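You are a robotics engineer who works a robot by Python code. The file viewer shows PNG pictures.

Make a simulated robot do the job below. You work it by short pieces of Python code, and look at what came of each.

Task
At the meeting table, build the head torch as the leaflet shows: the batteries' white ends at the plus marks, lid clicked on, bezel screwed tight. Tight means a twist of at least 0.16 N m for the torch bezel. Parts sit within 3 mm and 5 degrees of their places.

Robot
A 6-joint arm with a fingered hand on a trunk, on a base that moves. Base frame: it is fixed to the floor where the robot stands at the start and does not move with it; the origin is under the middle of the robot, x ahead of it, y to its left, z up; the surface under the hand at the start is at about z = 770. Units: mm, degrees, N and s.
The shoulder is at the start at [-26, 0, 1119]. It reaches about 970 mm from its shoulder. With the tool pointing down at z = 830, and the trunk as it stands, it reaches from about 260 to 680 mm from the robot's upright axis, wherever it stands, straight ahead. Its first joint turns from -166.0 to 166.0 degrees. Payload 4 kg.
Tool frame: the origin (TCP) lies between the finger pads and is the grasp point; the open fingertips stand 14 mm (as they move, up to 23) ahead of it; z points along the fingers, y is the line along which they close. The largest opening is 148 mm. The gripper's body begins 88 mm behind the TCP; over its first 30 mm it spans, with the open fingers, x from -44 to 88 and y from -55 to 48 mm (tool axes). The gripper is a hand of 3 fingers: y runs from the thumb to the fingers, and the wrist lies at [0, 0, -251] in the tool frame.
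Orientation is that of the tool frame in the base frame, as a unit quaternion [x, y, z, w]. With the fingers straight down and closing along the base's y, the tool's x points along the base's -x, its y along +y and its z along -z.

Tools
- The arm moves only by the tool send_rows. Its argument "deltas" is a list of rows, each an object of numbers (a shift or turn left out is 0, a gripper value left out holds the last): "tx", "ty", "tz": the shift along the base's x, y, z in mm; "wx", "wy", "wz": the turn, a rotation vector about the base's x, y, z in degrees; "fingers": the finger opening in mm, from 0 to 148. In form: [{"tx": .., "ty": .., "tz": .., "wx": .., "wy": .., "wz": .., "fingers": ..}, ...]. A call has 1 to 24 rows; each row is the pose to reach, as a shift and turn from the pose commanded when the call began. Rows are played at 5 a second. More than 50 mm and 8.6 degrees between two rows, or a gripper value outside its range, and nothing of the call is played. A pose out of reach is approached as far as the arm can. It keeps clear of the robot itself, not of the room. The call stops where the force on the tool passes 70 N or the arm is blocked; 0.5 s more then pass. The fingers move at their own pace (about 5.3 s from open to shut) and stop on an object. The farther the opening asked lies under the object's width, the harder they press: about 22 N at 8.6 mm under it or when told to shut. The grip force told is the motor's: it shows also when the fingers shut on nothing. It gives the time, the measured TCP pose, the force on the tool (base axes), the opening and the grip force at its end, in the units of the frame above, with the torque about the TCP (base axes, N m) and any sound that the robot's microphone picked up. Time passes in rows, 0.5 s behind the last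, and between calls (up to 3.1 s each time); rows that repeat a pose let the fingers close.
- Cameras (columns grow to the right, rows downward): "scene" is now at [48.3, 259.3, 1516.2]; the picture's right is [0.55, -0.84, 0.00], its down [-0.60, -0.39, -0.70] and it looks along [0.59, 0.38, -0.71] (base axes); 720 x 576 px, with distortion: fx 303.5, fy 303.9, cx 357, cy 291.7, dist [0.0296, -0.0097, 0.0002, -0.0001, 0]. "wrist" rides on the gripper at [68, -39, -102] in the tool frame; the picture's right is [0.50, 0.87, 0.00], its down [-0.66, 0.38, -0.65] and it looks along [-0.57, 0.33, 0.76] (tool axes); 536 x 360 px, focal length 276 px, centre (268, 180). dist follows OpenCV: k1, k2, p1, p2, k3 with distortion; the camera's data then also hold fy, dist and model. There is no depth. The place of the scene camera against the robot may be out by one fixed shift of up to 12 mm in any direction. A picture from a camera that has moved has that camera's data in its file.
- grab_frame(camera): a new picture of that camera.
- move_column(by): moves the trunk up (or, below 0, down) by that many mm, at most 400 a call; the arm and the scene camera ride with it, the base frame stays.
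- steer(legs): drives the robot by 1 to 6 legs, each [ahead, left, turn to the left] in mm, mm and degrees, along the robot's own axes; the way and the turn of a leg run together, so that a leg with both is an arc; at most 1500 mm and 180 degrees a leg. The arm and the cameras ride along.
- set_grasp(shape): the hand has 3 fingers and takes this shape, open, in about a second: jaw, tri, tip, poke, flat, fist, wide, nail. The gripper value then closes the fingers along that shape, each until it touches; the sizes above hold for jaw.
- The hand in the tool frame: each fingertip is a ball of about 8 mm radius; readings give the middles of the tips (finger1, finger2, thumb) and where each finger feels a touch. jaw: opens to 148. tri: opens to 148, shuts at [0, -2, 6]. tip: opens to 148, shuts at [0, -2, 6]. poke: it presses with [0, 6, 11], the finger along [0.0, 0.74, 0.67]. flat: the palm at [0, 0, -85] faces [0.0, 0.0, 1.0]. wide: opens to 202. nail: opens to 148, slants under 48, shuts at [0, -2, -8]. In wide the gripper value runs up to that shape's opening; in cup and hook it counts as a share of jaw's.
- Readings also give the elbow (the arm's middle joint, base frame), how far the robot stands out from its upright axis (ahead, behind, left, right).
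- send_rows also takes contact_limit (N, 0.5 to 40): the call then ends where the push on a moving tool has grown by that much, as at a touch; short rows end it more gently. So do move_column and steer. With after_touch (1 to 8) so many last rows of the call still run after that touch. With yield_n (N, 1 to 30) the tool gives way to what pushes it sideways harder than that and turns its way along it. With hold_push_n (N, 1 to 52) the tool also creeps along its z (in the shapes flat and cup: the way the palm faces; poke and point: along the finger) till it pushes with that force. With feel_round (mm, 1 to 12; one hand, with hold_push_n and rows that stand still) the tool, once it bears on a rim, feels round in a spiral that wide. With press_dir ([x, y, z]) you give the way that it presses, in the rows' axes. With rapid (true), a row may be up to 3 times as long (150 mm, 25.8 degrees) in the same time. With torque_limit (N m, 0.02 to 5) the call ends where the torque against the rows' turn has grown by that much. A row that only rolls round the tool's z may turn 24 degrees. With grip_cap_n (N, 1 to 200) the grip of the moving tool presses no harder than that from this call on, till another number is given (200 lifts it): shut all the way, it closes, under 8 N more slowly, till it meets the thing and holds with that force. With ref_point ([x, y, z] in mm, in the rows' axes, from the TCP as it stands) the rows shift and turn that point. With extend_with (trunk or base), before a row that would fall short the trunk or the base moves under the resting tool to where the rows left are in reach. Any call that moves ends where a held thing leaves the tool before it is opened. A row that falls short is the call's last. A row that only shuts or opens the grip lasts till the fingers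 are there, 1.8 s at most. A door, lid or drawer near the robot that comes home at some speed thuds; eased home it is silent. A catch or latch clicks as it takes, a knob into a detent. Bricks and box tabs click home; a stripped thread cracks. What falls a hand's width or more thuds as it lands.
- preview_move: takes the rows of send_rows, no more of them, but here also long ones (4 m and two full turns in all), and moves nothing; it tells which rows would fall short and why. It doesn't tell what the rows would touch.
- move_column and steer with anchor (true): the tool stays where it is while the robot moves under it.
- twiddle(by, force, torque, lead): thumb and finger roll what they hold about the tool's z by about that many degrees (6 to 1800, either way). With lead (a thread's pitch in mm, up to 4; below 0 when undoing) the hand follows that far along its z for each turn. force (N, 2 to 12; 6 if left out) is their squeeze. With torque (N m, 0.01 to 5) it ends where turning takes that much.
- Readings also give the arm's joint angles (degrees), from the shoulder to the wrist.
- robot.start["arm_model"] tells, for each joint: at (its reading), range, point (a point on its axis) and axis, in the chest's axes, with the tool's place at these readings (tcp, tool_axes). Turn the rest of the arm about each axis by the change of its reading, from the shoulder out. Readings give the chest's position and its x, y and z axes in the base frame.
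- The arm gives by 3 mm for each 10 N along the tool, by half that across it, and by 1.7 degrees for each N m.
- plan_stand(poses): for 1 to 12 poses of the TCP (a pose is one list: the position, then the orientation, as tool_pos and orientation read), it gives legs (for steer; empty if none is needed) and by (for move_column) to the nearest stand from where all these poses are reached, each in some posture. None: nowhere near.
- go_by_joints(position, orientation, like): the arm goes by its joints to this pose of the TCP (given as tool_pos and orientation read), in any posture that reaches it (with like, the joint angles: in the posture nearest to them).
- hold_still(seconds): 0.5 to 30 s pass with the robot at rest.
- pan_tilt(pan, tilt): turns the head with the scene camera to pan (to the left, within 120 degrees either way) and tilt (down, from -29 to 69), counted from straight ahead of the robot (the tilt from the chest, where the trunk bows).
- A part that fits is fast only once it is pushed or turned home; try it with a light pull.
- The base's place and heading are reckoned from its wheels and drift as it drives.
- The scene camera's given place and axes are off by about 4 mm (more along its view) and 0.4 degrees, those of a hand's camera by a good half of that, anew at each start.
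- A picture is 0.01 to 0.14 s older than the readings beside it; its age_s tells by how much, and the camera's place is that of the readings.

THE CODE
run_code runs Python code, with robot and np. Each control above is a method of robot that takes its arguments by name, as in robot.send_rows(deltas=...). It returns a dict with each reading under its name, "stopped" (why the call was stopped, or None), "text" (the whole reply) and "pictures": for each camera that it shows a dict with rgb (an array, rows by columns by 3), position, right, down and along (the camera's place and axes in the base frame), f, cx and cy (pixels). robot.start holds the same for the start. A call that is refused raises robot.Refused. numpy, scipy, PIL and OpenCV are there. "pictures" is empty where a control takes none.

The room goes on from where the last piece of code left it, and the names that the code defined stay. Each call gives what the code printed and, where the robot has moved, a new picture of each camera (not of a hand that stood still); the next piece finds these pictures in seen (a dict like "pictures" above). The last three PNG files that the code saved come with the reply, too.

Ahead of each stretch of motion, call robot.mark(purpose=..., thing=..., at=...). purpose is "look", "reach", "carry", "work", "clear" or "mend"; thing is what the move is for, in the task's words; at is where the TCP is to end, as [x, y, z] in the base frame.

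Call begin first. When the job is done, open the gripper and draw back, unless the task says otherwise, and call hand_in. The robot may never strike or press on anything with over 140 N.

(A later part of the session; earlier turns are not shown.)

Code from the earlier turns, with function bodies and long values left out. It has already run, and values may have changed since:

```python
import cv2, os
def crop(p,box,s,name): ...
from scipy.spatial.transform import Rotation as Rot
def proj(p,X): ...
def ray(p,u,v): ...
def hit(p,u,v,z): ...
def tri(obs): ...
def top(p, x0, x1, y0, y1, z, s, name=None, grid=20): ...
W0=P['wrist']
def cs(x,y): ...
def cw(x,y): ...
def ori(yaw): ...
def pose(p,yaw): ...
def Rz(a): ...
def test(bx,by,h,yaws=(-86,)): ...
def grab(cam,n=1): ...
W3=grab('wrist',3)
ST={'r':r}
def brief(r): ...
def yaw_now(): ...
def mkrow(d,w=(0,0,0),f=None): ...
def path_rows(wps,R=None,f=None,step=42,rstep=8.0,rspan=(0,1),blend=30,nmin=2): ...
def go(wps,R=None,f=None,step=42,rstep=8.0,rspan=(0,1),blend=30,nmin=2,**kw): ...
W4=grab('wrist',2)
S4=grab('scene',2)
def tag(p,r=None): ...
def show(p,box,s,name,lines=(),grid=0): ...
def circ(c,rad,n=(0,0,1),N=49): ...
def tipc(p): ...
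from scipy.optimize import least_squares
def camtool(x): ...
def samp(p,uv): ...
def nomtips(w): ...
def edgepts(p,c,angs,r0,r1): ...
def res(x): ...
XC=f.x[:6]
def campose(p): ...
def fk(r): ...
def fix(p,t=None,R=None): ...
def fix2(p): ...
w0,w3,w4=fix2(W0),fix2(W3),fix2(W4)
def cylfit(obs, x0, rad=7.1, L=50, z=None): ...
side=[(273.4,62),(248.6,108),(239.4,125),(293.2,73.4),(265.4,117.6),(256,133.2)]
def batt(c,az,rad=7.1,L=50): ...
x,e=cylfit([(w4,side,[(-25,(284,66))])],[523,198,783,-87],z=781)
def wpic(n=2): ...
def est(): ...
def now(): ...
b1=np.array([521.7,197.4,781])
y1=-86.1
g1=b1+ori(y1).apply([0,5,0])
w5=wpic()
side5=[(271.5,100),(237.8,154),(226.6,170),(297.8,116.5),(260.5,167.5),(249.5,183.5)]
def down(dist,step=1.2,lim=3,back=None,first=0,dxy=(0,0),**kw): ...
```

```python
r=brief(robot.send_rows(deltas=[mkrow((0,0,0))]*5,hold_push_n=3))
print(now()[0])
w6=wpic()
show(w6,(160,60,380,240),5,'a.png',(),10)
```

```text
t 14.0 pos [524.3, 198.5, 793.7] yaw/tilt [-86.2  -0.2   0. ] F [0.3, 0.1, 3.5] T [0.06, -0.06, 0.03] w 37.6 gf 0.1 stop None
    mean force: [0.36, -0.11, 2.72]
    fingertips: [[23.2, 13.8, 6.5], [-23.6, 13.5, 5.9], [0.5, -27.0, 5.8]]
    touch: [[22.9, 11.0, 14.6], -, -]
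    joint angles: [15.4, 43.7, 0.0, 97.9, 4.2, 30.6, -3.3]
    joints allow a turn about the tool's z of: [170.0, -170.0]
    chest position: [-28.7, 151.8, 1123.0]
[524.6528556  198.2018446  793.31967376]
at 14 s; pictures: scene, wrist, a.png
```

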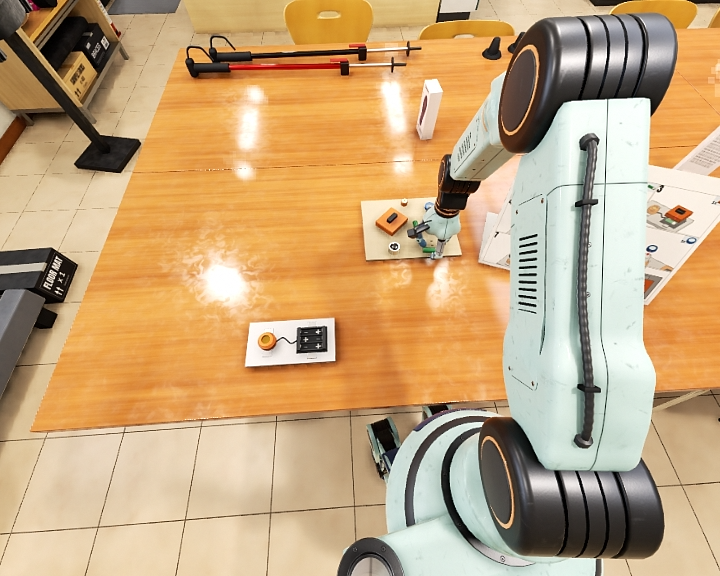

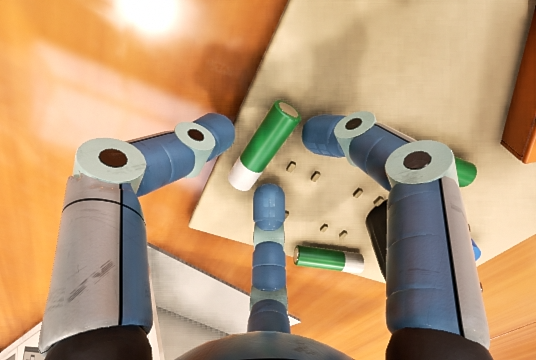

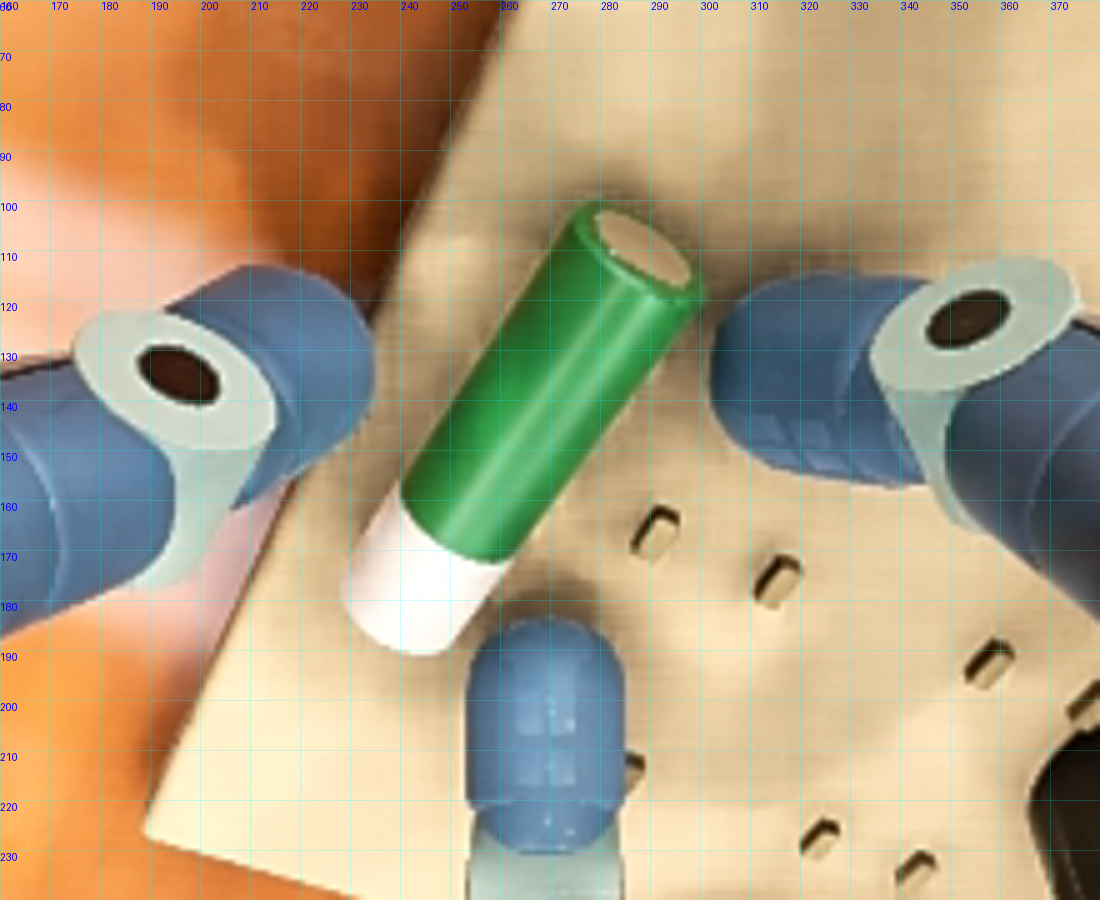

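```python
ZT=778.6
side6=[(274,103.5),(240,157),(228.8,174),(300.3,120),(262.5,170.8),(251.5,187)]
x,e=cylfit([(w6,side6,[(-24.5,(288.4,109.8))])],[523,198,783,-87],rad=6.7,z=785.3); print(x,e)
print('in tool',w6['cR'].inv().apply(x[:3]-w6['ct']))
show(w6,(200,80,330,210),8,'a.png',batt(x,x[3],x[4],49),10)
```

```text
[519.64 199.18 785.3  -86.43   6.81] [-0.  -0.1  0.1  0.  -0.2  0.2  0.   0.   0.   0. ]
in tool [ 1.29953691 -4.94884021  8.01379192]
at 14 s; pictures: a.png
```

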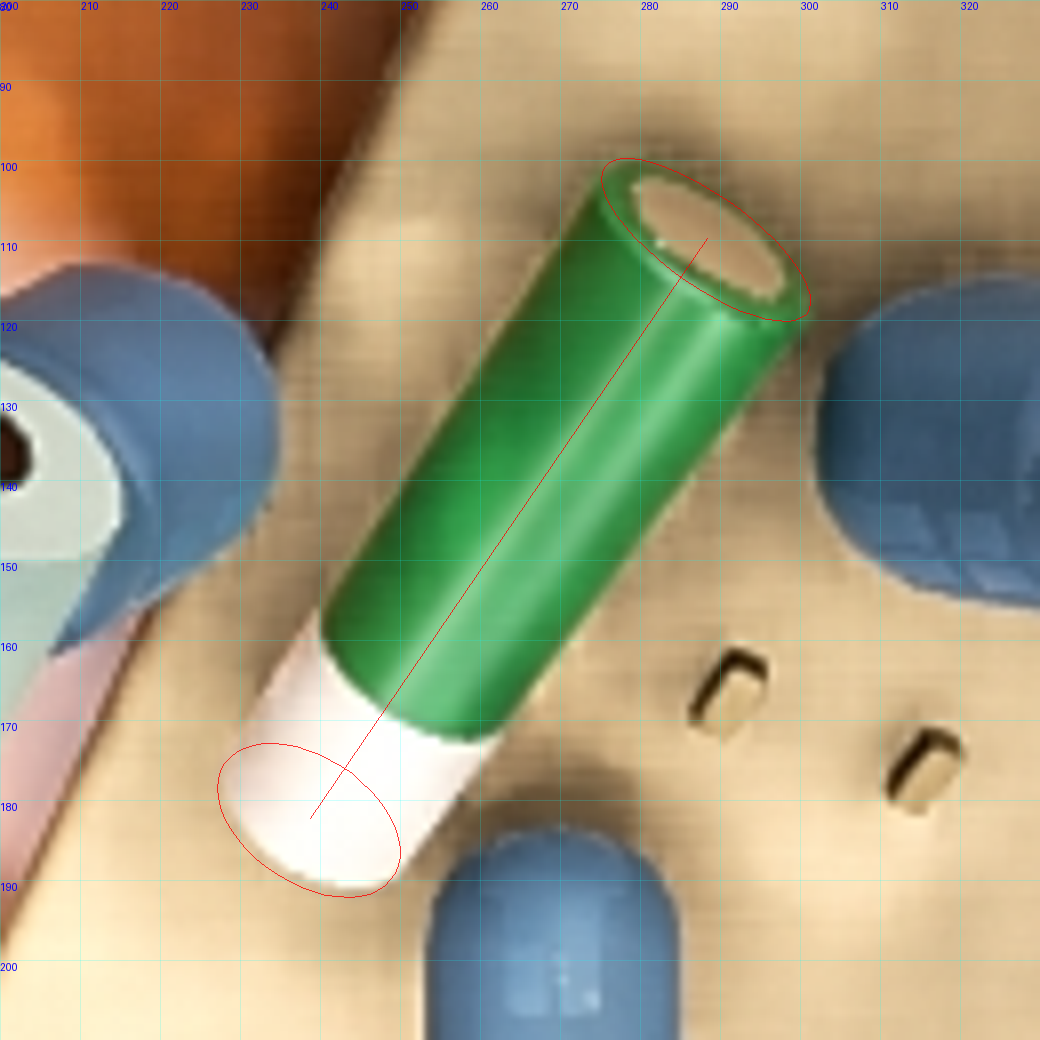

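```python
d=(-0.1,1.4,1.3)
r=brief(robot.send_rows(deltas=[mkrow(d,f=34),mkrow(d,f=0),mkrow(d,f=0)],grip_cap_n=10))
w7=wpic()
show(w7,(160,60,380,240),5,'a.png',(),10)
```

```text
t 16.4 pos [523.9, 199.1, 793.8] yaw/tilt [-86.   -0.   -0.2] F [-0.1, -0.6, -0.2] T [0.04, 0.02, 0.0] w 15.5 gf 9.8 stop None
    mean force: [0.09, -0.47, 0.73]
    fingertips: [[5.9, 3.3, 5.1], [-5.3, 2.7, 4.8], [0.5, -22.5, 5.8]]
    touch: [-, -, [0.2, -17.5, 7.0]]
    joint angles: [15.2, 43.7, 0.0, 97.9, 3.9, 30.9, -3.0]
    joints allow a turn about the tool's z of: [170.0, -170.0]
    chest position: [-28.6, 151.8, 1122.9]
at 16 s; pictures: scene, wrist, a.png
```

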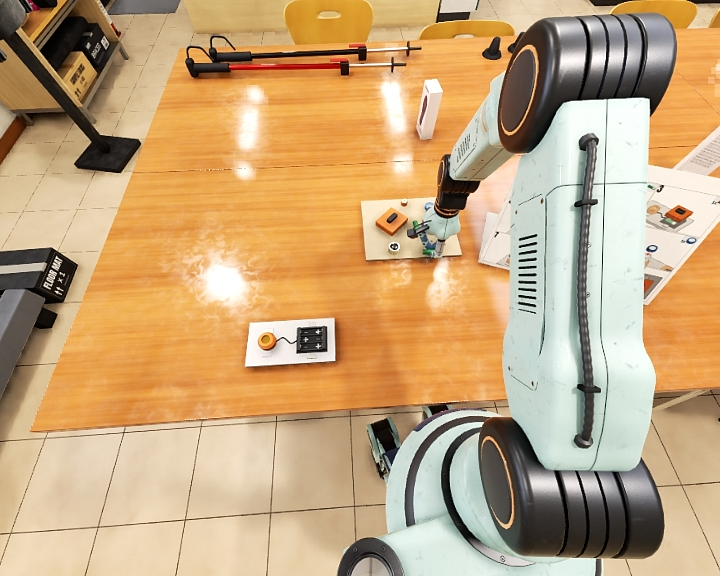

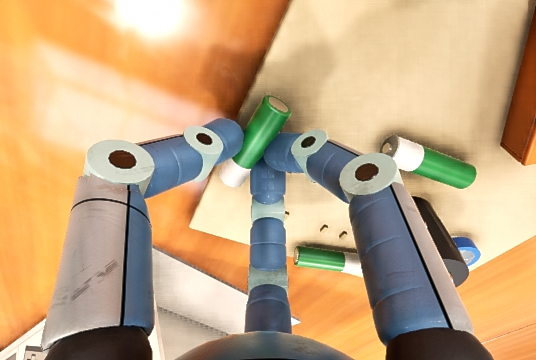

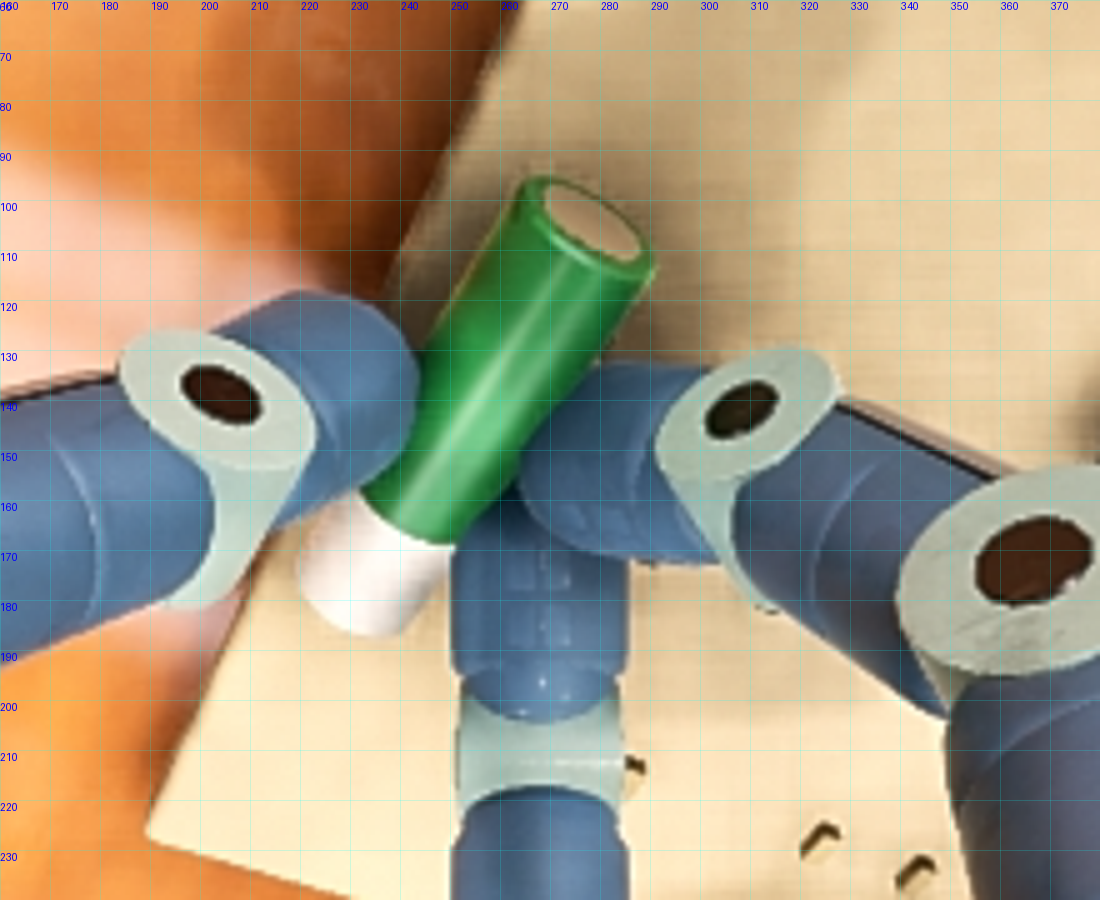

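```python
robot.mark(purpose="carry",thing="first battery",at=[262,498,810])
p0,_=now()
r=go([(p0[0],p0[1],860),(262,498,860),(262,498,835)],R=-82,step=45,blend=45)
w8=wpic(); s8=grab('scene',2)
show(w8,(150,30,390,240),5,'a.png',(),10)
```

```text
t 20.0 pos [262.8, 498.1, 834.1] yaw/tilt [-81.9  -0.2   0. ] F [-0.1, 0.0, -0.1] T [0.0, -0.03, 0.03] w 15.4 gf 9.9 stop None
    fingertips: [[5.9, 3.3, 5.1], [-5.3, 2.7, 4.8], [0.5, -22.5, 5.8]]
    touch: [-, -, [0.8, -17.0, 7.3]]
    joint angles: [-32.6, 31.1, 0.0, 120.0, -11.6, 22.5, 54.3]
    joints allow a turn about the tool's z of: [120.0, -220.0]
    chest position: [-28.5, 151.8, 1123.0]
at 20 s; pictures: scene, wrist, a.png
```

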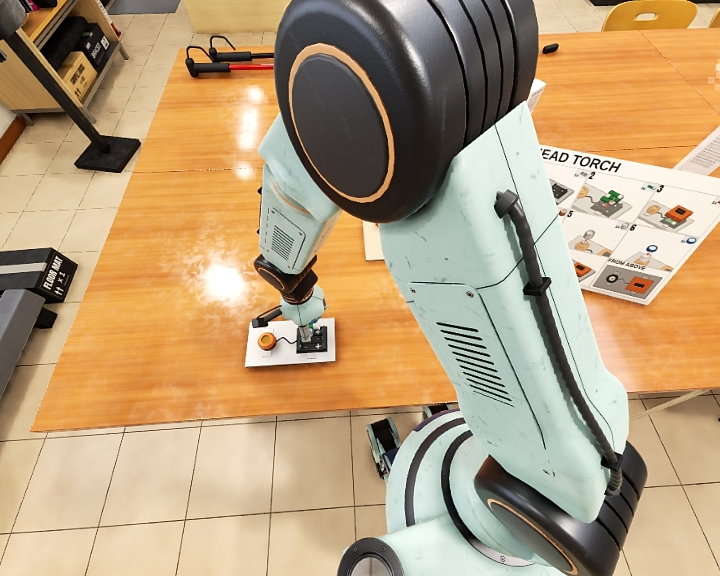

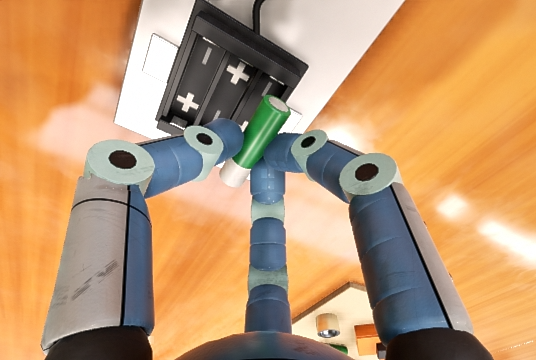

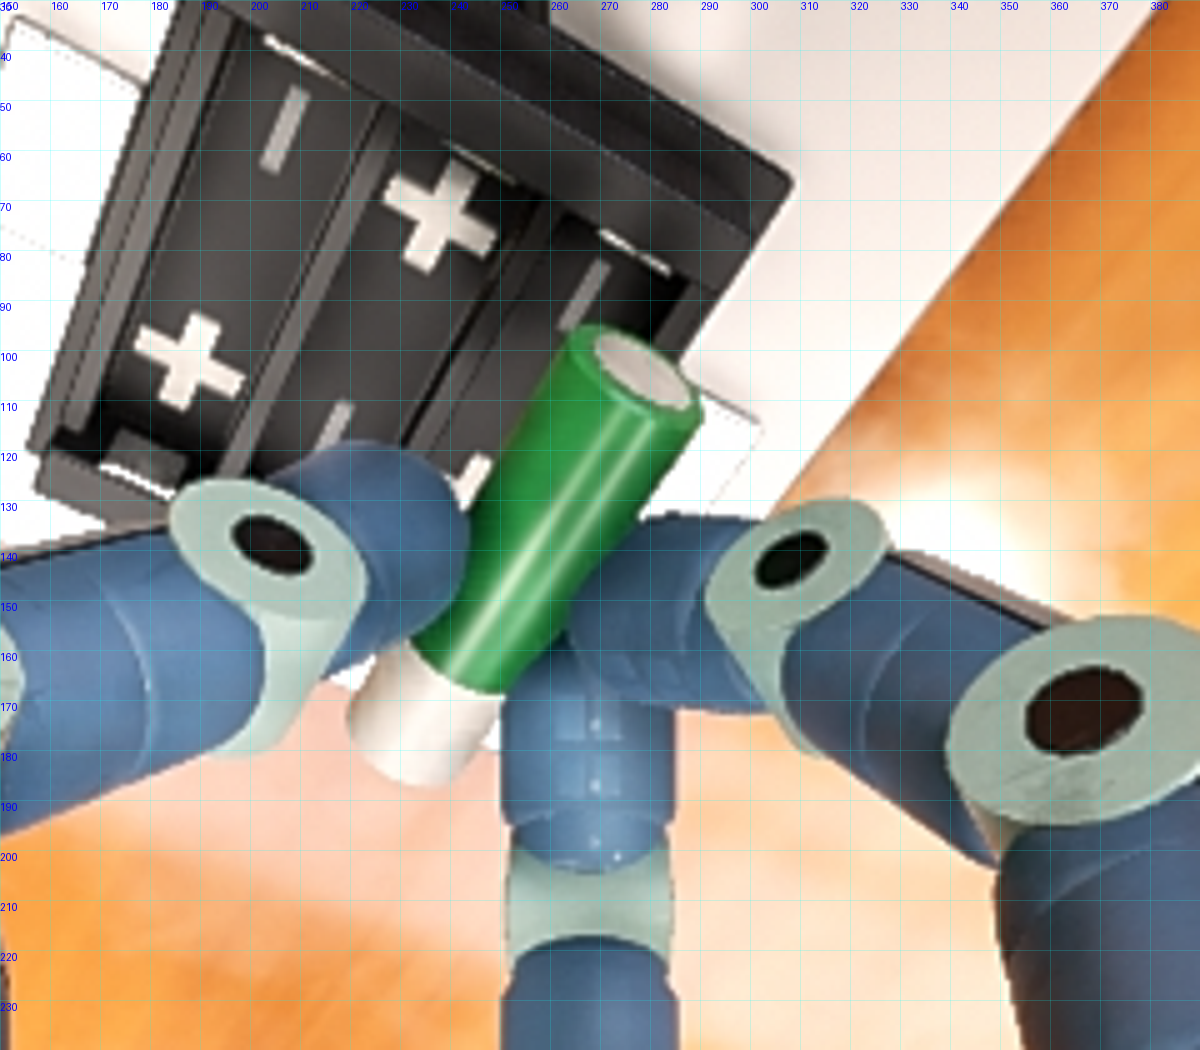

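```python
def blob(p,u,v,rad,thr=150):
    g=p['rgb'].astype(float).mean(2); yy,xx=np.mgrid[:g.shape[0],:g.shape[1]]
    from scipy.ndimage import label
    m=(g>thr)&((xx+.5-u)**2+(yy+.5-v)**2<rad**2); l,_=label(m); m=l==l[int(v),int(u)]
    return xx[m].mean()+.5,yy[m].mean()+.5
pn8=blob(w8,187.7,102,13); pm8=blob(w8,238,73,12.5)
pf3=blob(w3,319,62.4,7); pn3=blob(w3,341,41,7); pm3=blob(w3,344.5,67.5,7)
print(pn8,pm8,pf3,pn3,pm3)
A=tri([(w8,*pn8),(w3,*pn3)]); B=tri([(w8,*pm8),(w3,*pm3)]); print(A,B)
show(w8,(105,0,325,150),6,'a.png',(),10)
show(w3,(290,10,410,135),10,'b.png',(),10)
top(w8,185,295,440,550,(A[0][2]+B[0][2])/2,9,'c.png',10)
```

```text
(np.float64(187.8743842364532), np.float64(102.32758620689656)) (np.float64(237.1937799043062), np.float64(74.04545454545455)) (np.float64(318.95283018867923), np.float64(62.34905660377358)) (np.float64(340.4655172413793), np.float64(40.03448275862069)) (np.float64(344.66279069767444), np.float64(67.43023255813954))
(array([219.61577442, 476.38196103, 785.68244874]), [0.6, 0.6]) (array([232.88133672, 508.82865981, 788.3194698 ]), [0.5, 0.5])
at 20 s; pictures: a.png, b.png, c.png
```

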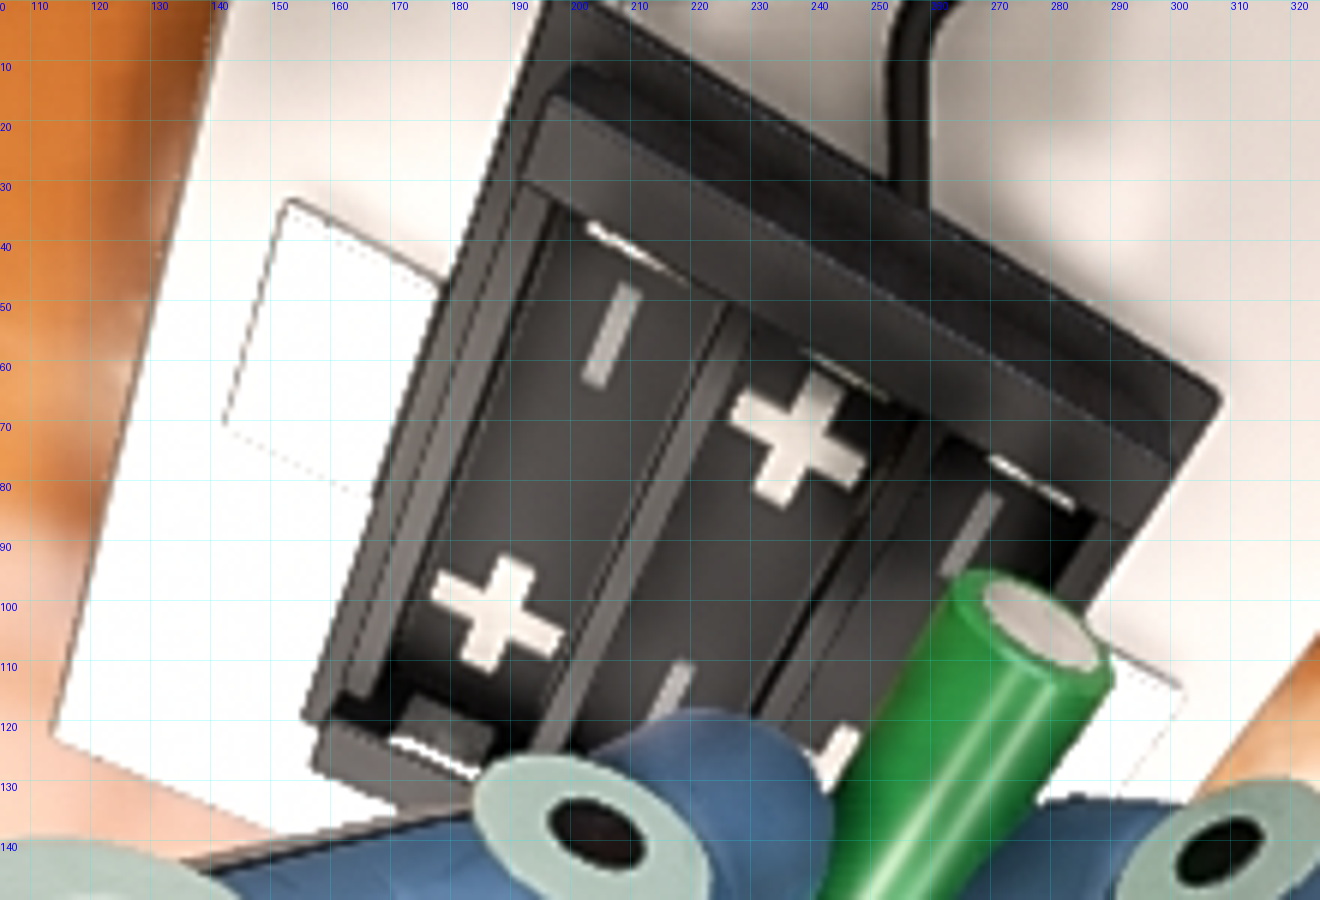

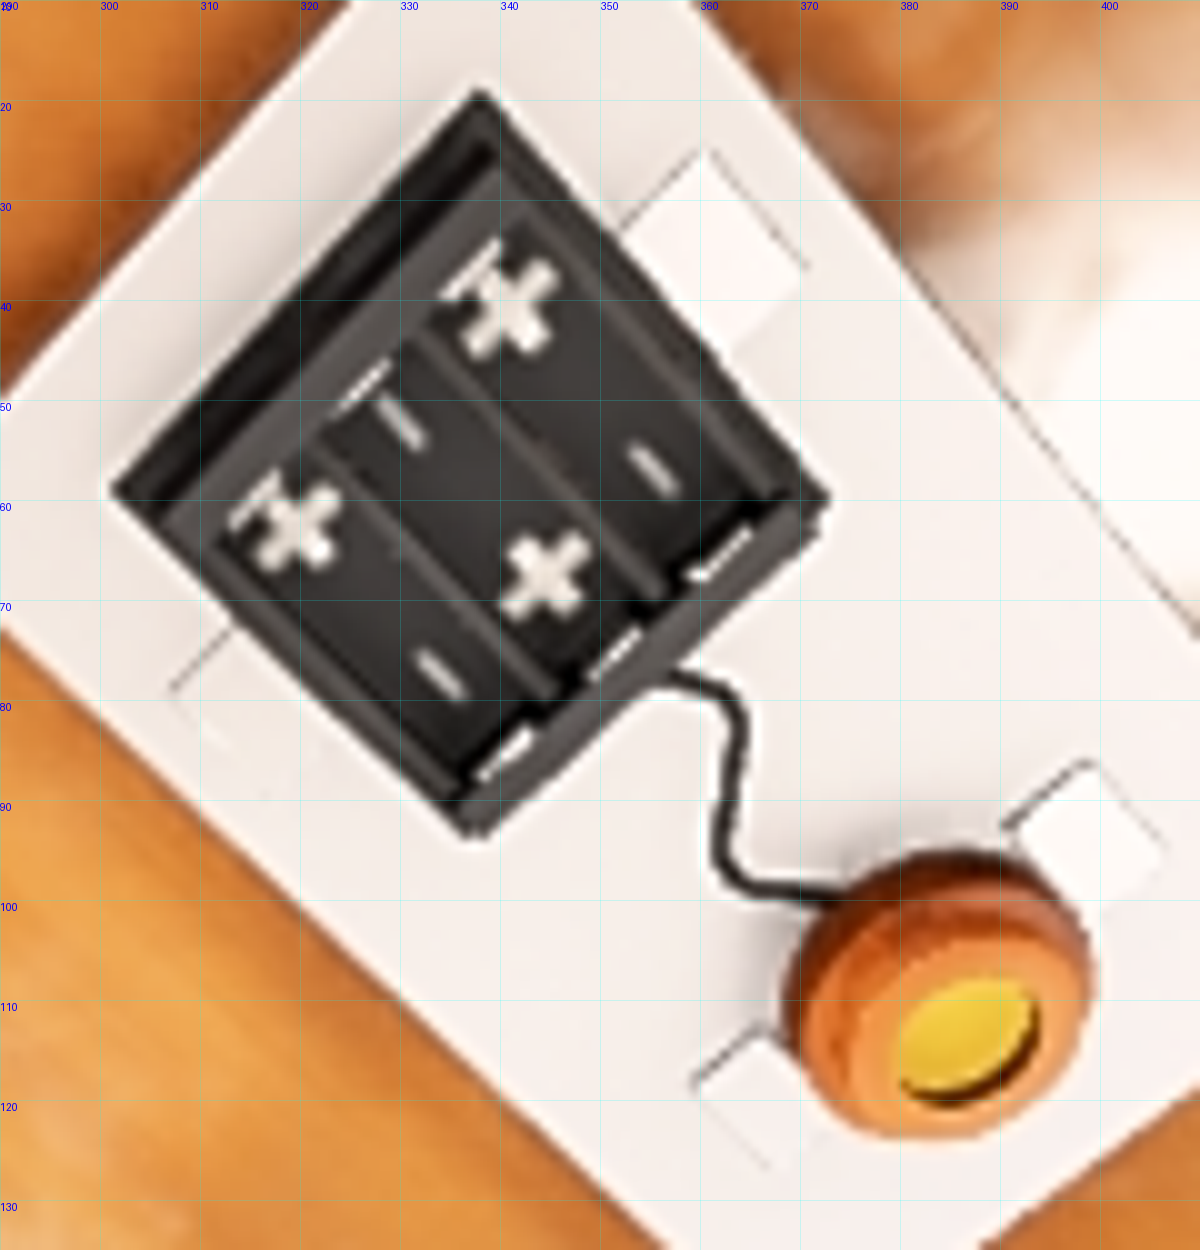

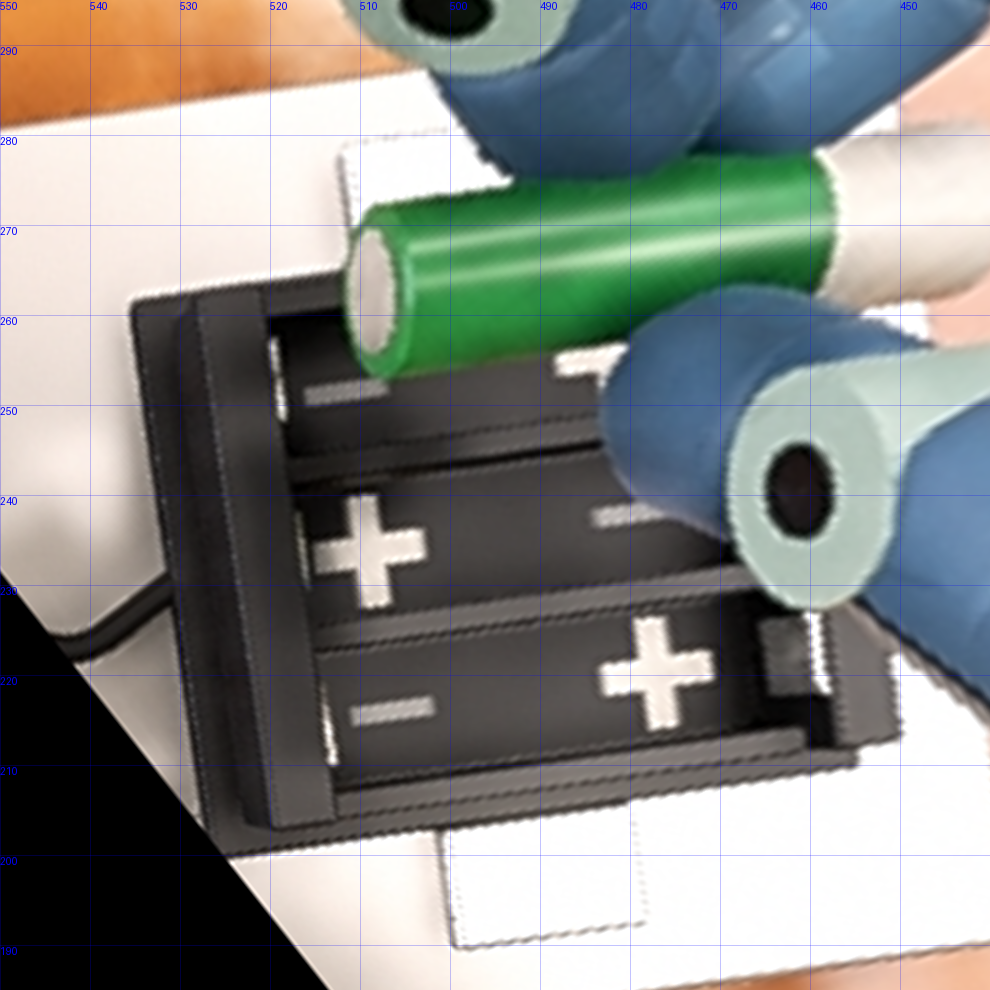

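```python
def edgefit(pics,model,x0,sig,rng=(4,2.5,1.5,1.5),mask=None,verbose=True,thr=6):
    # model(x,p)-> list of polylines (N x 3); sig: prior widths
    x0=np.array(x0,float); x=x0.copy(); sig=np.array(sig,float)
    for R_ in rng:
        data=[]
        for p in pics:
            U=[];N=[]
            for L in model(x,p):
                uv=proj(p,np.array(L)); t=np.gradient(uv,axis=0); t/=np.linalg.norm(t,axis=1)[:,None]+1e-9
                U.append(uv); N.append(np.c_[-t[:,1],t[:,0]])
            U=np.vstack(U); N=np.vstack(N); ss=np.arange(-R_,R_+.01,.1)
            a=samp(p,U[:,None]+N[:,None]*(ss[None,:,None]+.7)); b=samp(p,U[:,None]+N[:,None]*(ss[None,:,None]-.7))
            G=np.linalg.norm(a-b,axis=2); i=np.argmax(G*np.exp(-.5*(ss/(R_*1.2))**2),1)
            ok=(G[np.arange(len(i)),i]>thr)&(i>0)&(i<len(ss)-1)
            H,W_=p['rgb'].shape[:2]; ok&=(U[:,0]>3)&(U[:,0]<W_-3)&(U[:,1]>3)&(U[:,1]<H-3)
            if mask is not None:
                m=mask(p); ok&=~m[np.clip(U[:,1].astype(int),0,H-1),np.clip(U[:,0].astype(int),0,W_-1)]
            data.append((p,U+N*ss[i][:,None],N,ok))
        def res(x):
            o=[]
            for p,T,N,ok in data:
                U=proj(p,np.vstack(model(x,p))); e=((U-T)*N).sum(1)[ok]/.7
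                o.append(np.sign(e)*np.sqrt(np.log1p(e*e)))
            return np.r_[np.concatenate(o),(x-x0)/sig]
        f=least_squares(res,x,x_scale=np.minimum(sig,1)); x=f.x
    if verbose: print('fit',x.round(2),'n',len(f.fun)-len(x),'rms',round(float(np.std(f.fun[:-len(x)])*.7),2))
    return x
def bluemask(p):
    c=p['rgb'].astype(int); m=(c[...,2]>c[...,0]+14)&(c[...,2]>c[...,1]+6)
    return cv2.dilate(cv2.morphologyEx(m.astype(np.uint8),cv2.MORPH_OPEN,np.ones((3,3))),np.ones((7,7)))>0
def seg(a,b,n=15): return np.linspace(np.array(a,float),np.array(b,float),n)
def cylsil(c,a,rad,L,cam,n=15,nearfull=True):
    c=np.array(c,float); a=np.array(a,float); d=cam-c; s=np.sign(d@a); d=d-a*(d@a); D=np.linalg.norm(d); e1=d/D; e2=np.cross(a,e1); th=np.arccos(min(1,rad/D))
    P_=lambda t,h: c+a*h+rad*(np.cos(t)[:,None]*e1+np.sin(t)[:,None]*e2)
    out=[seg(P_(np.array([t]),-L/2*.92)[0],P_(np.array([t]),L/2*.92)[0],n) for t in (th,-th)]
    out.append(P_(np.linspace(-th,th,n),-s*L/2))
    out.append(P_(np.linspace(th,2*np.pi-th,n),s*L/2))
    if nearfull: out.append(P_(np.linspace(-th,th,n),s*L/2))
    return out
def axis(az,el=0): az,el=np.radians([az,el]); return np.array([np.cos(az)*np.cos(el),np.sin(az)*np.cos(el),np.sin(el)])
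def mbatt(x,p): return cylsil(x[:3],axis(x[3],x[4]),x[5],x[6],p['position'],nearfull=False)
def intool(p):
    q=dict(p); q.update(camtool(XC)); return q
x6=edgefit([w6],mbatt,[519.6,199.6,785.4,-86.4,0,6.8,48],[3,3,.01,3,.01,.5,2],mask=bluemask)
t8=intool(w8)
xb=edgefit([t8],mbatt,[1,-10,8.4,180,0,x6[5],x6[6]],[3,3,3,5,5,.01,.01],mask=bluemask)
show(t8,(200,80,310,200),8,'a.png',mbatt(xb,t8))
def boxT(x):
    R=Rz(x[3]); return lambda L: R.apply(np.array(L,float))+x[:3]
def plus(u,v,a=6.25,b=1.55):
    o=[]
    for s in (1,-1):
        for t in (1,-1):
            o.append(seg((u+s*b,v+t*(b+.8),0),(u+s*b,v+t*(a-.8),0),3)); o.append(seg((u+t*(b+.8),v+s*b,0),(u+t*(a-.8),v+s*b,0),3))
    return o
def minus(u,v,a=4.5,b=.95):
    return [seg((u+s*b,v-a+.8,0),(u+s*b,v+a-.8,0),5) for s in (1,-1)]
def mmarks(x,p):
    T=boxT(x); pi,m=x[4],x[5]
    return [T(L) for L in plus(-pi,-m)+plus(0,m)+plus(pi,-m)+minus(-pi,m)+minus(0,-m)+minus(pi,m)]
def polymask(polys):
    def f(p):
        m=np.zeros(p['rgb'].shape[:2],np.uint8)
        for q in polys: cv2.fillPoly(m,[np.array(q,np.int32)],1)
        return m>0
    return f
hm=polymask([[(0,140),(180,122),(215,113),(240,121),(260,91),(285,95),(295,112),(284,130),(536,130),(536,360),(0,360)]])
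xm=edgefit([w8,w3],mmarks,[235.8,494.3,787,8.1,17.5,15],[3,3,3,2,1,1],rng=(1.5,1.2,1.2),mask=lambda p: hm(p) if p is w8 else bluemask(p))
show(w8,(140,0,325,150),6,'b.png',mmarks(xm,w8))
```

```text
fit [519.67 199.45 785.4  -86.41   0.     6.8   47.4 ] n 59 rms 0.29
fit [  2.2  -10.36   6.97 179.74   0.84   6.8   47.4 ] n 42 rms 0.26
fit [235.47 494.48 787.73   7.65  17.66  14.89] n 168 rms 0.36
at 20 s; pictures: a.png, b.png
```

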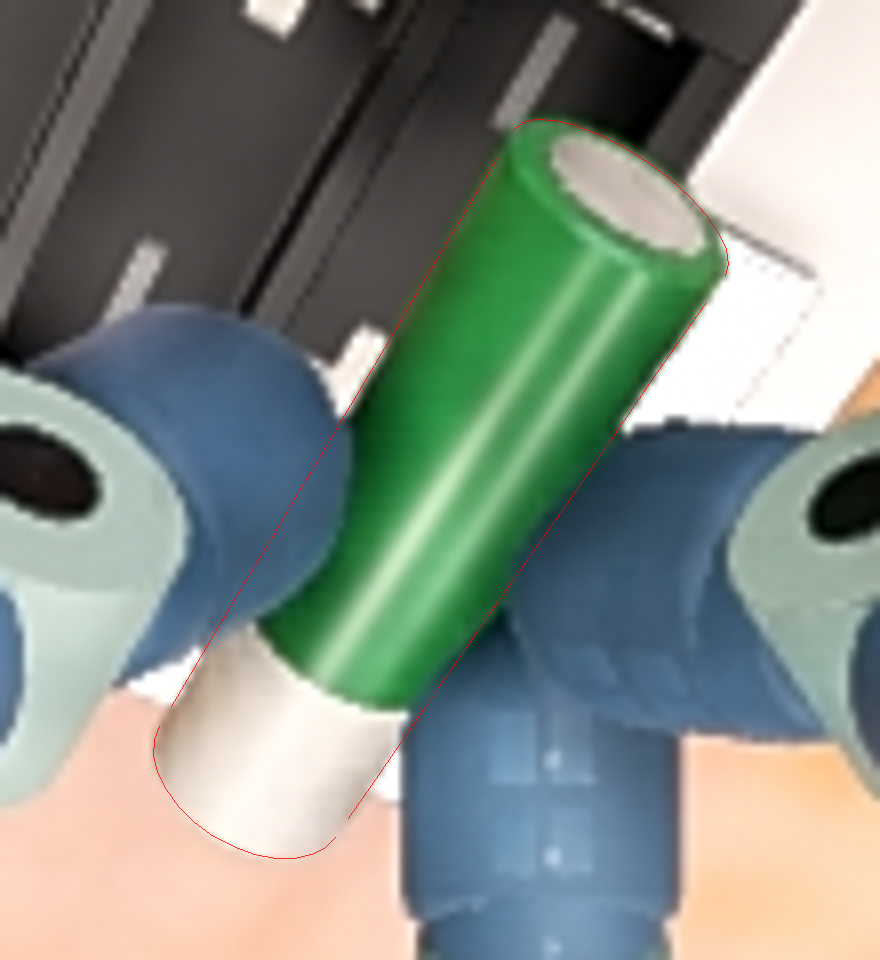

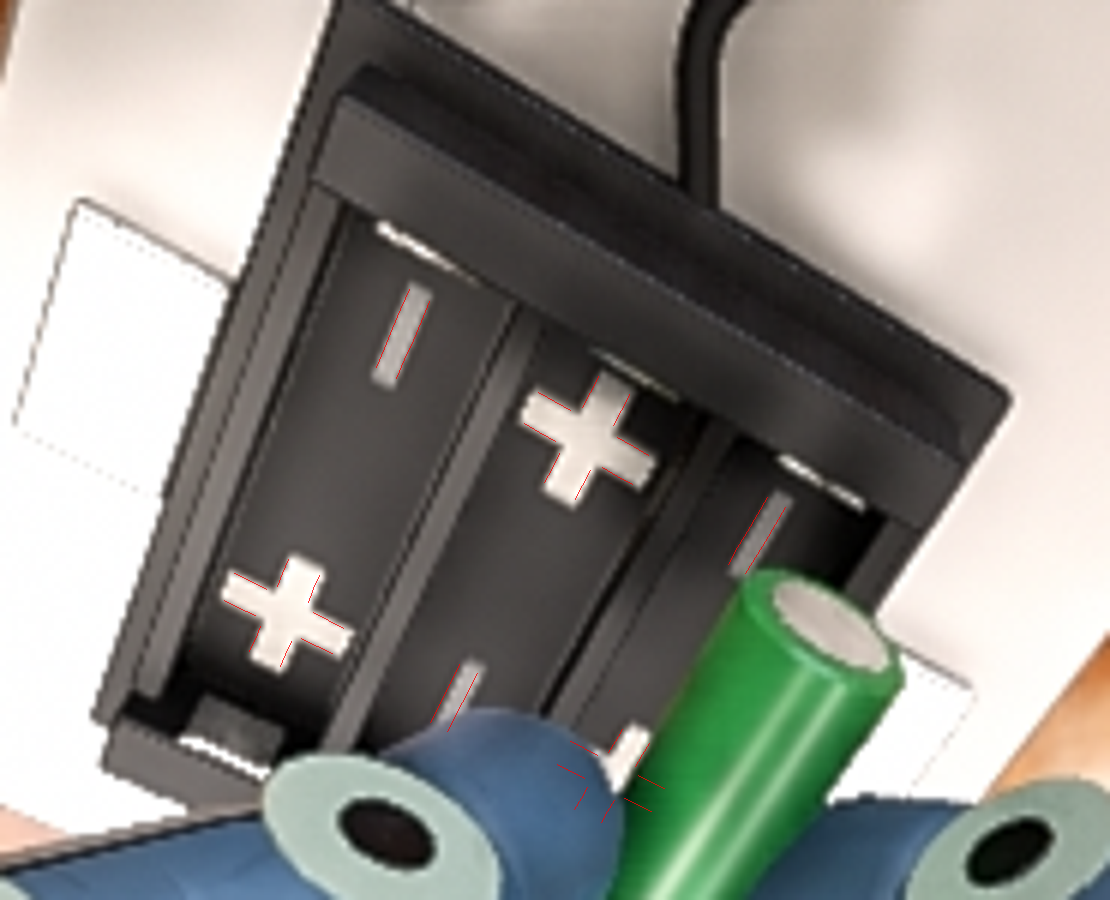

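```python
BOX=xm.copy(); BOX[3]=7.8
def slot(i,x=None):
    x=BOX if x is None else x; return boxT(x)([i*x[4],0,0])
off=np.array([1.5,-10.3,7.5])
tgt=slot(1)-ori(-82.2).apply(off); print(tgt)
r=go([(tgt[0],tgt[1],817.5)],R=-82.2,step=8)
w9=wpic()
xm9=edgefit([w9],mmarks,xm,[3,3,3,2,.001,.001],rng=(2,1.5,1.2,1.2),mask=hm)
xm8=edgefit([w8],mmarks,xm,[3,3,3,2,.001,.001],rng=(2,1.5,1.2,1.2),mask=hm)
xm9b=edgefit([w9],mmarks,xm,[3,3,.001,2,.001,.001],rng=(2,1.5,1.2,1.2),mask=hm)
print(w9['ct'],'battery',w9['ct']+w9['cR'].apply(off),'slot',slot(1,xm9),slot(1,xm9b))
show(w9,(140,0,340,200),6,'a.png',mmarks(xm9b,w9),10)
```

```text
[263.37637877 496.78498925 795.23321937]
t 21.0 pos [263.0, 496.1, 819.1] yaw/tilt [-82.3  -0.2   0. ] F [-0.4, 0.6, 0.3] T [0.0, 0.0, -0.04] w 15.4 gf 10.4 stop None
    fingertips: [[5.9, 3.3, 5.1], [-5.3, 2.7, 4.8], [0.5, -22.5, 5.8]]
    touch: [-, -, [-0.2, -16.3, 6.9]]
    joint angles: [-32.2, 33.3, 0.0, 119.9, -12.6, 20.4, 55.6]
    joints allow a turn about the tool's z of: [120.0, -220.0]
    chest position: [-28.6, 151.8, 1123.0]
fit [234.89 494.19 788.29   7.93  17.66  14.89] n 56 rms 0.26
fit [235.58 494.82 788.37   7.92  17.66  14.89] n 66 rms 0.25
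fit [234.92 493.93 787.73   7.96  17.66  14.89] n 56 rms 0.27
[262.72111592 496.22019169 818.51690326] battery [252.33211557 496.32848094 810.99048677] slot [252.38259324 496.62419188 788.29364335] [252.41266415 496.37308394 787.73322043]
at 21 s; pictures: scene, wrist, a.png
```

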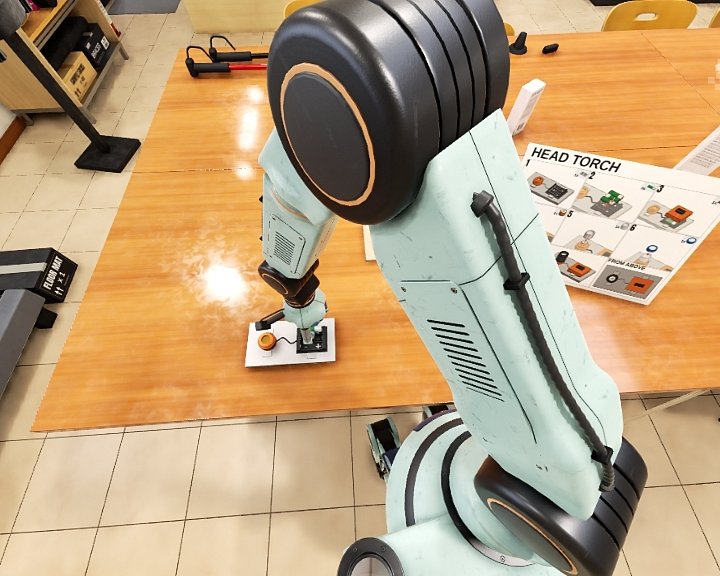

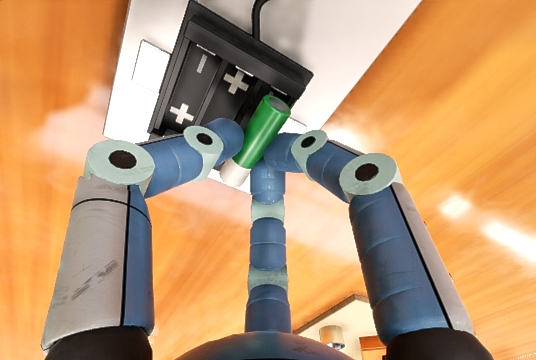

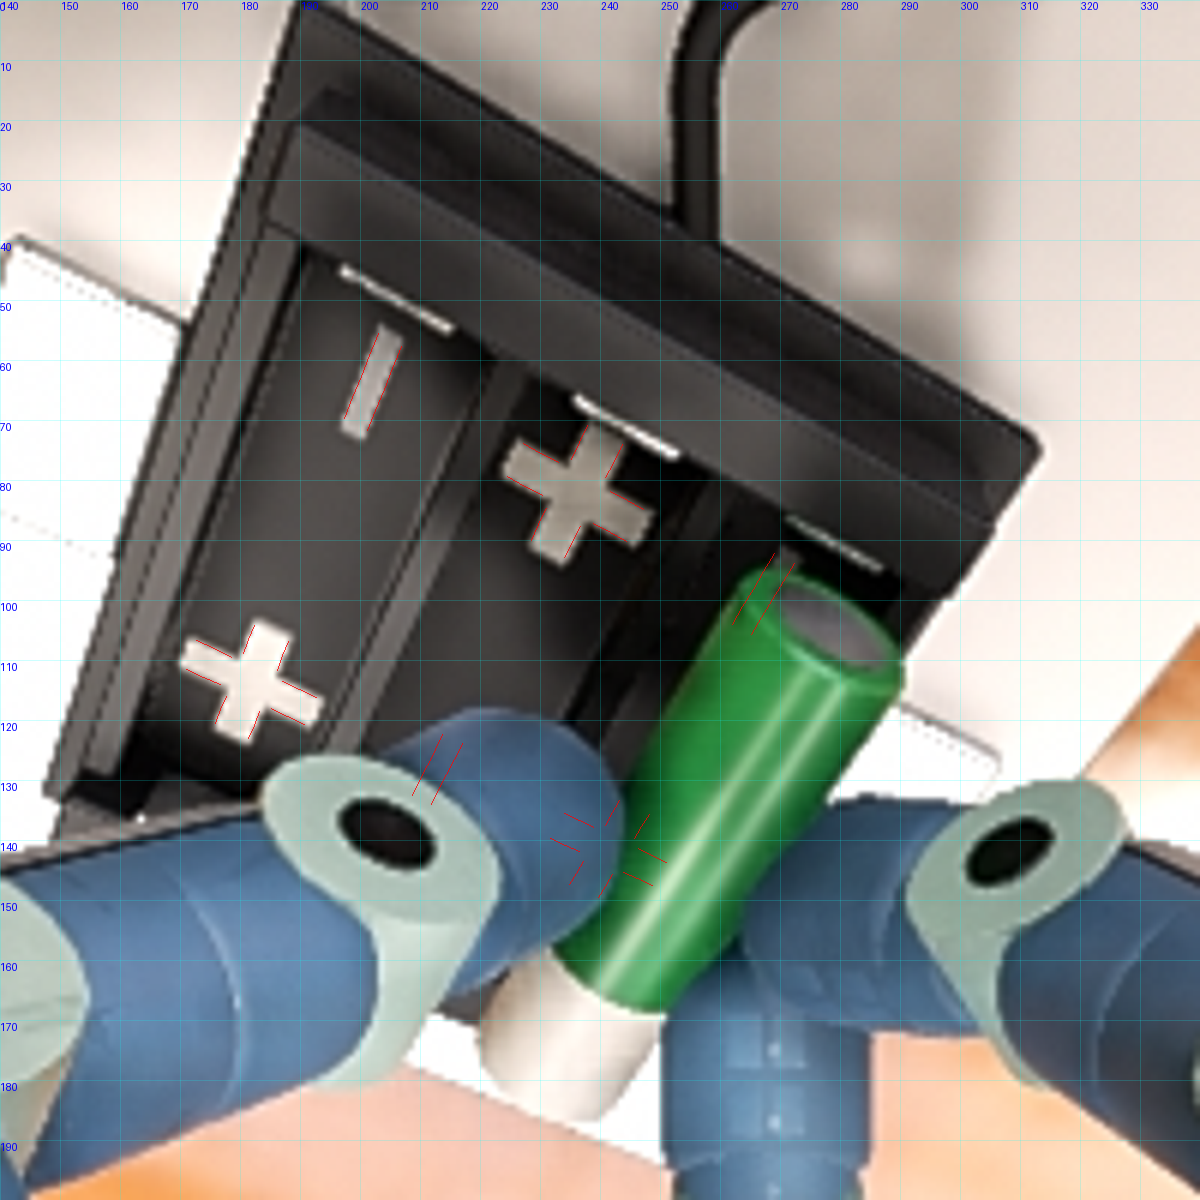

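```python
r=down(17,step=1.5,lim=3)
w10=wpic(); print(w10['ct'])
xm10=edgefit([w10],mmarks,xm9b,[3,3,3,2,.001,.001],rng=(2,1.5,1.2,1.2),mask=hm)
show(w10,(130,0,340,200),5,'a.png',(),0)
```

```text
t 23.2 pos [264.0, 496.2, 810.3] yaw/tilt [-82.3  -0.2   0. ] F [0.6, 0.2, 0.5] T [0.0, 0.01, 0.0] w 15.4 gf 10.1 stop stopped in row 8: the force on the tool changed by as much as was asked; the commanded pose now lies on the row's line, as far along as the tool got
    fingertips: [[6.8, 2.5, 4.3], [-4.9, 2.2, 4.4], [0.3, -23.8, 6.1]]
    touch: [-, -, [0.1, -16.8, 7.6]]
    joint angles: [-32.1, 34.6, 0.0, 119.6, -13.3, 19.4, 56.1]
    joints allow a turn about the tool's z of: [120.0, -230.0]
    chest position: [-28.6, 151.8, 1123.0]
    stopped in row 8: the force on the tool changed by as much as was asked; the commanded pose now lies on the row's line, as far along as the tool got
[263.53317237 496.33502464 809.12032255]
fit [235.41 494.32 788.53   7.89  17.66  14.89] n 46 rms 0.26
at 23 s; pictures: scene, wrist, a.png
```

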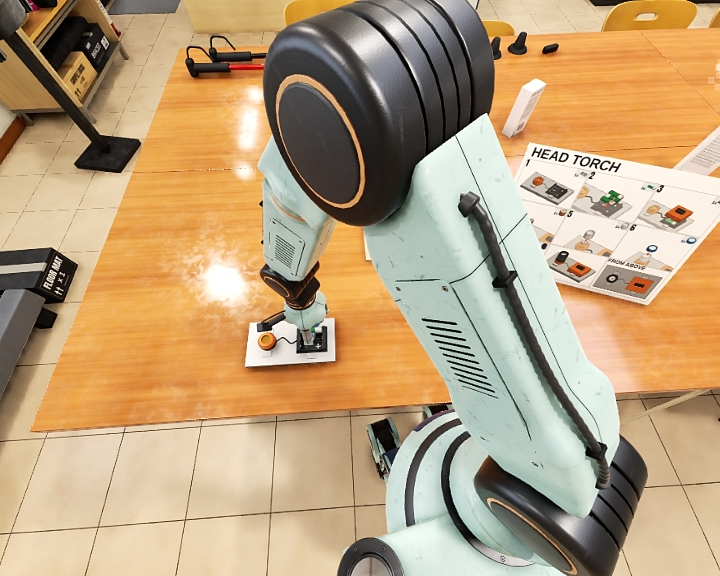

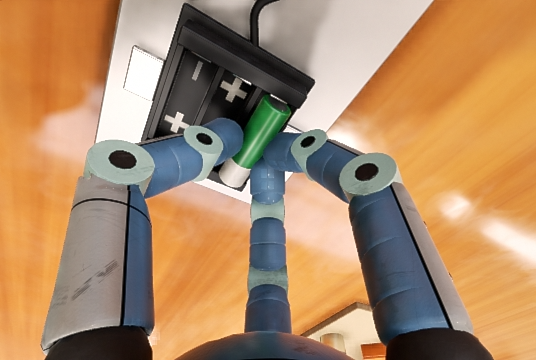

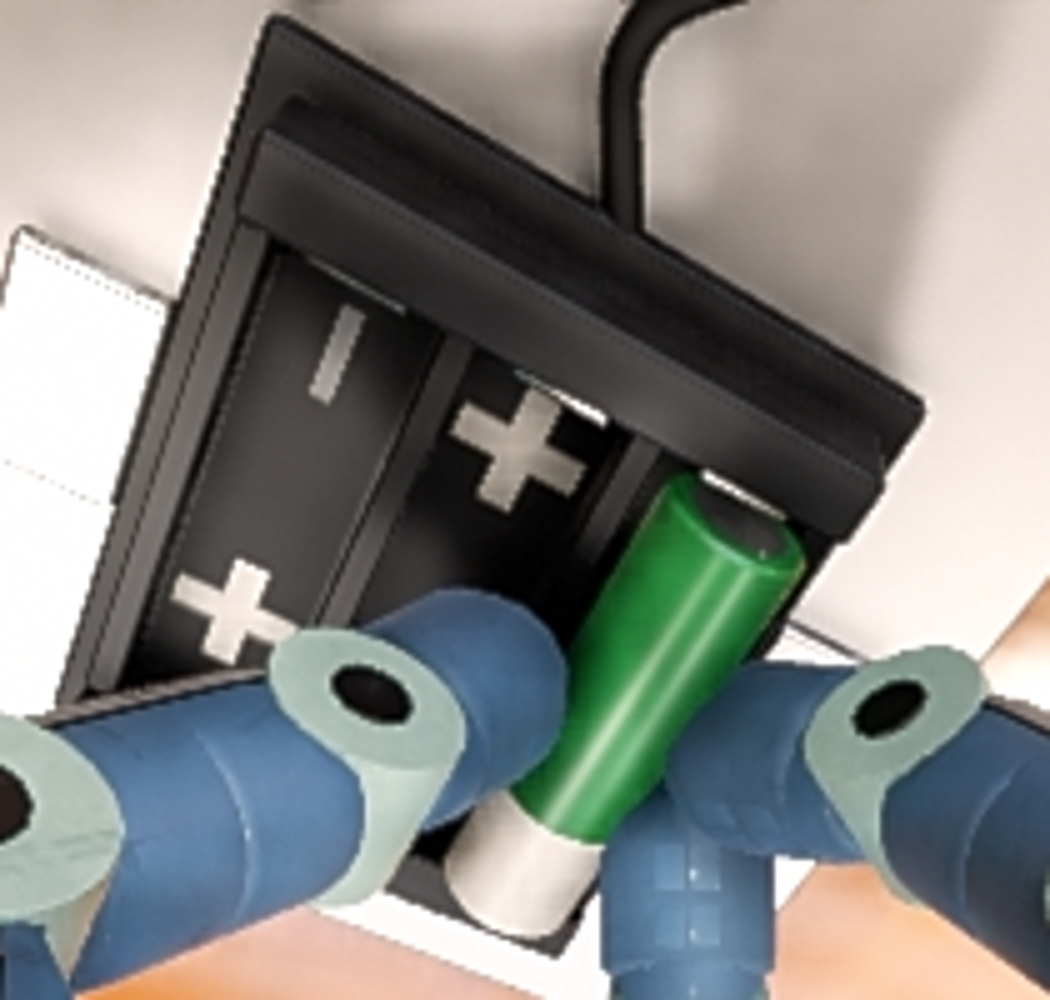

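```python
robot.mark(purpose="clear",thing="first battery",at=[263.5,496.3,860])
r=brief(robot.send_rows(deltas=[mkrow((0,0,0),f=22)]))
w11=wpic()
show(w11,(130,0,340,200),5,'a.png',(),0)
```

```text
t 24.3 pos [261.9, 495.6, 809.3] yaw/tilt [-82.3  -0.1  -0.1] F [-2.4, 0.5, 0.7] T [0.0, -0.01, 0.01] w 22.2 gf 0.0 stop None
    mean force: [-1.01, 0.02, 0.93]
    fingertips: [[15.7, 9.9, 5.9], [-17.3, 10.5, 6.1], [-0.2, -20.1, 5.7]]
    touch: [-, -, [-0.2, -14.0, 8.5]]
    joint angles: [-32.2, 34.6, 0.0, 119.7, -13.2, 19.3, 56.1]
    joints allow a turn about the tool's z of: [120.0, -230.0]
    chest position: [-28.8, 151.8, 1122.9]
at 24 s; pictures: scene, wrist, a.png
```

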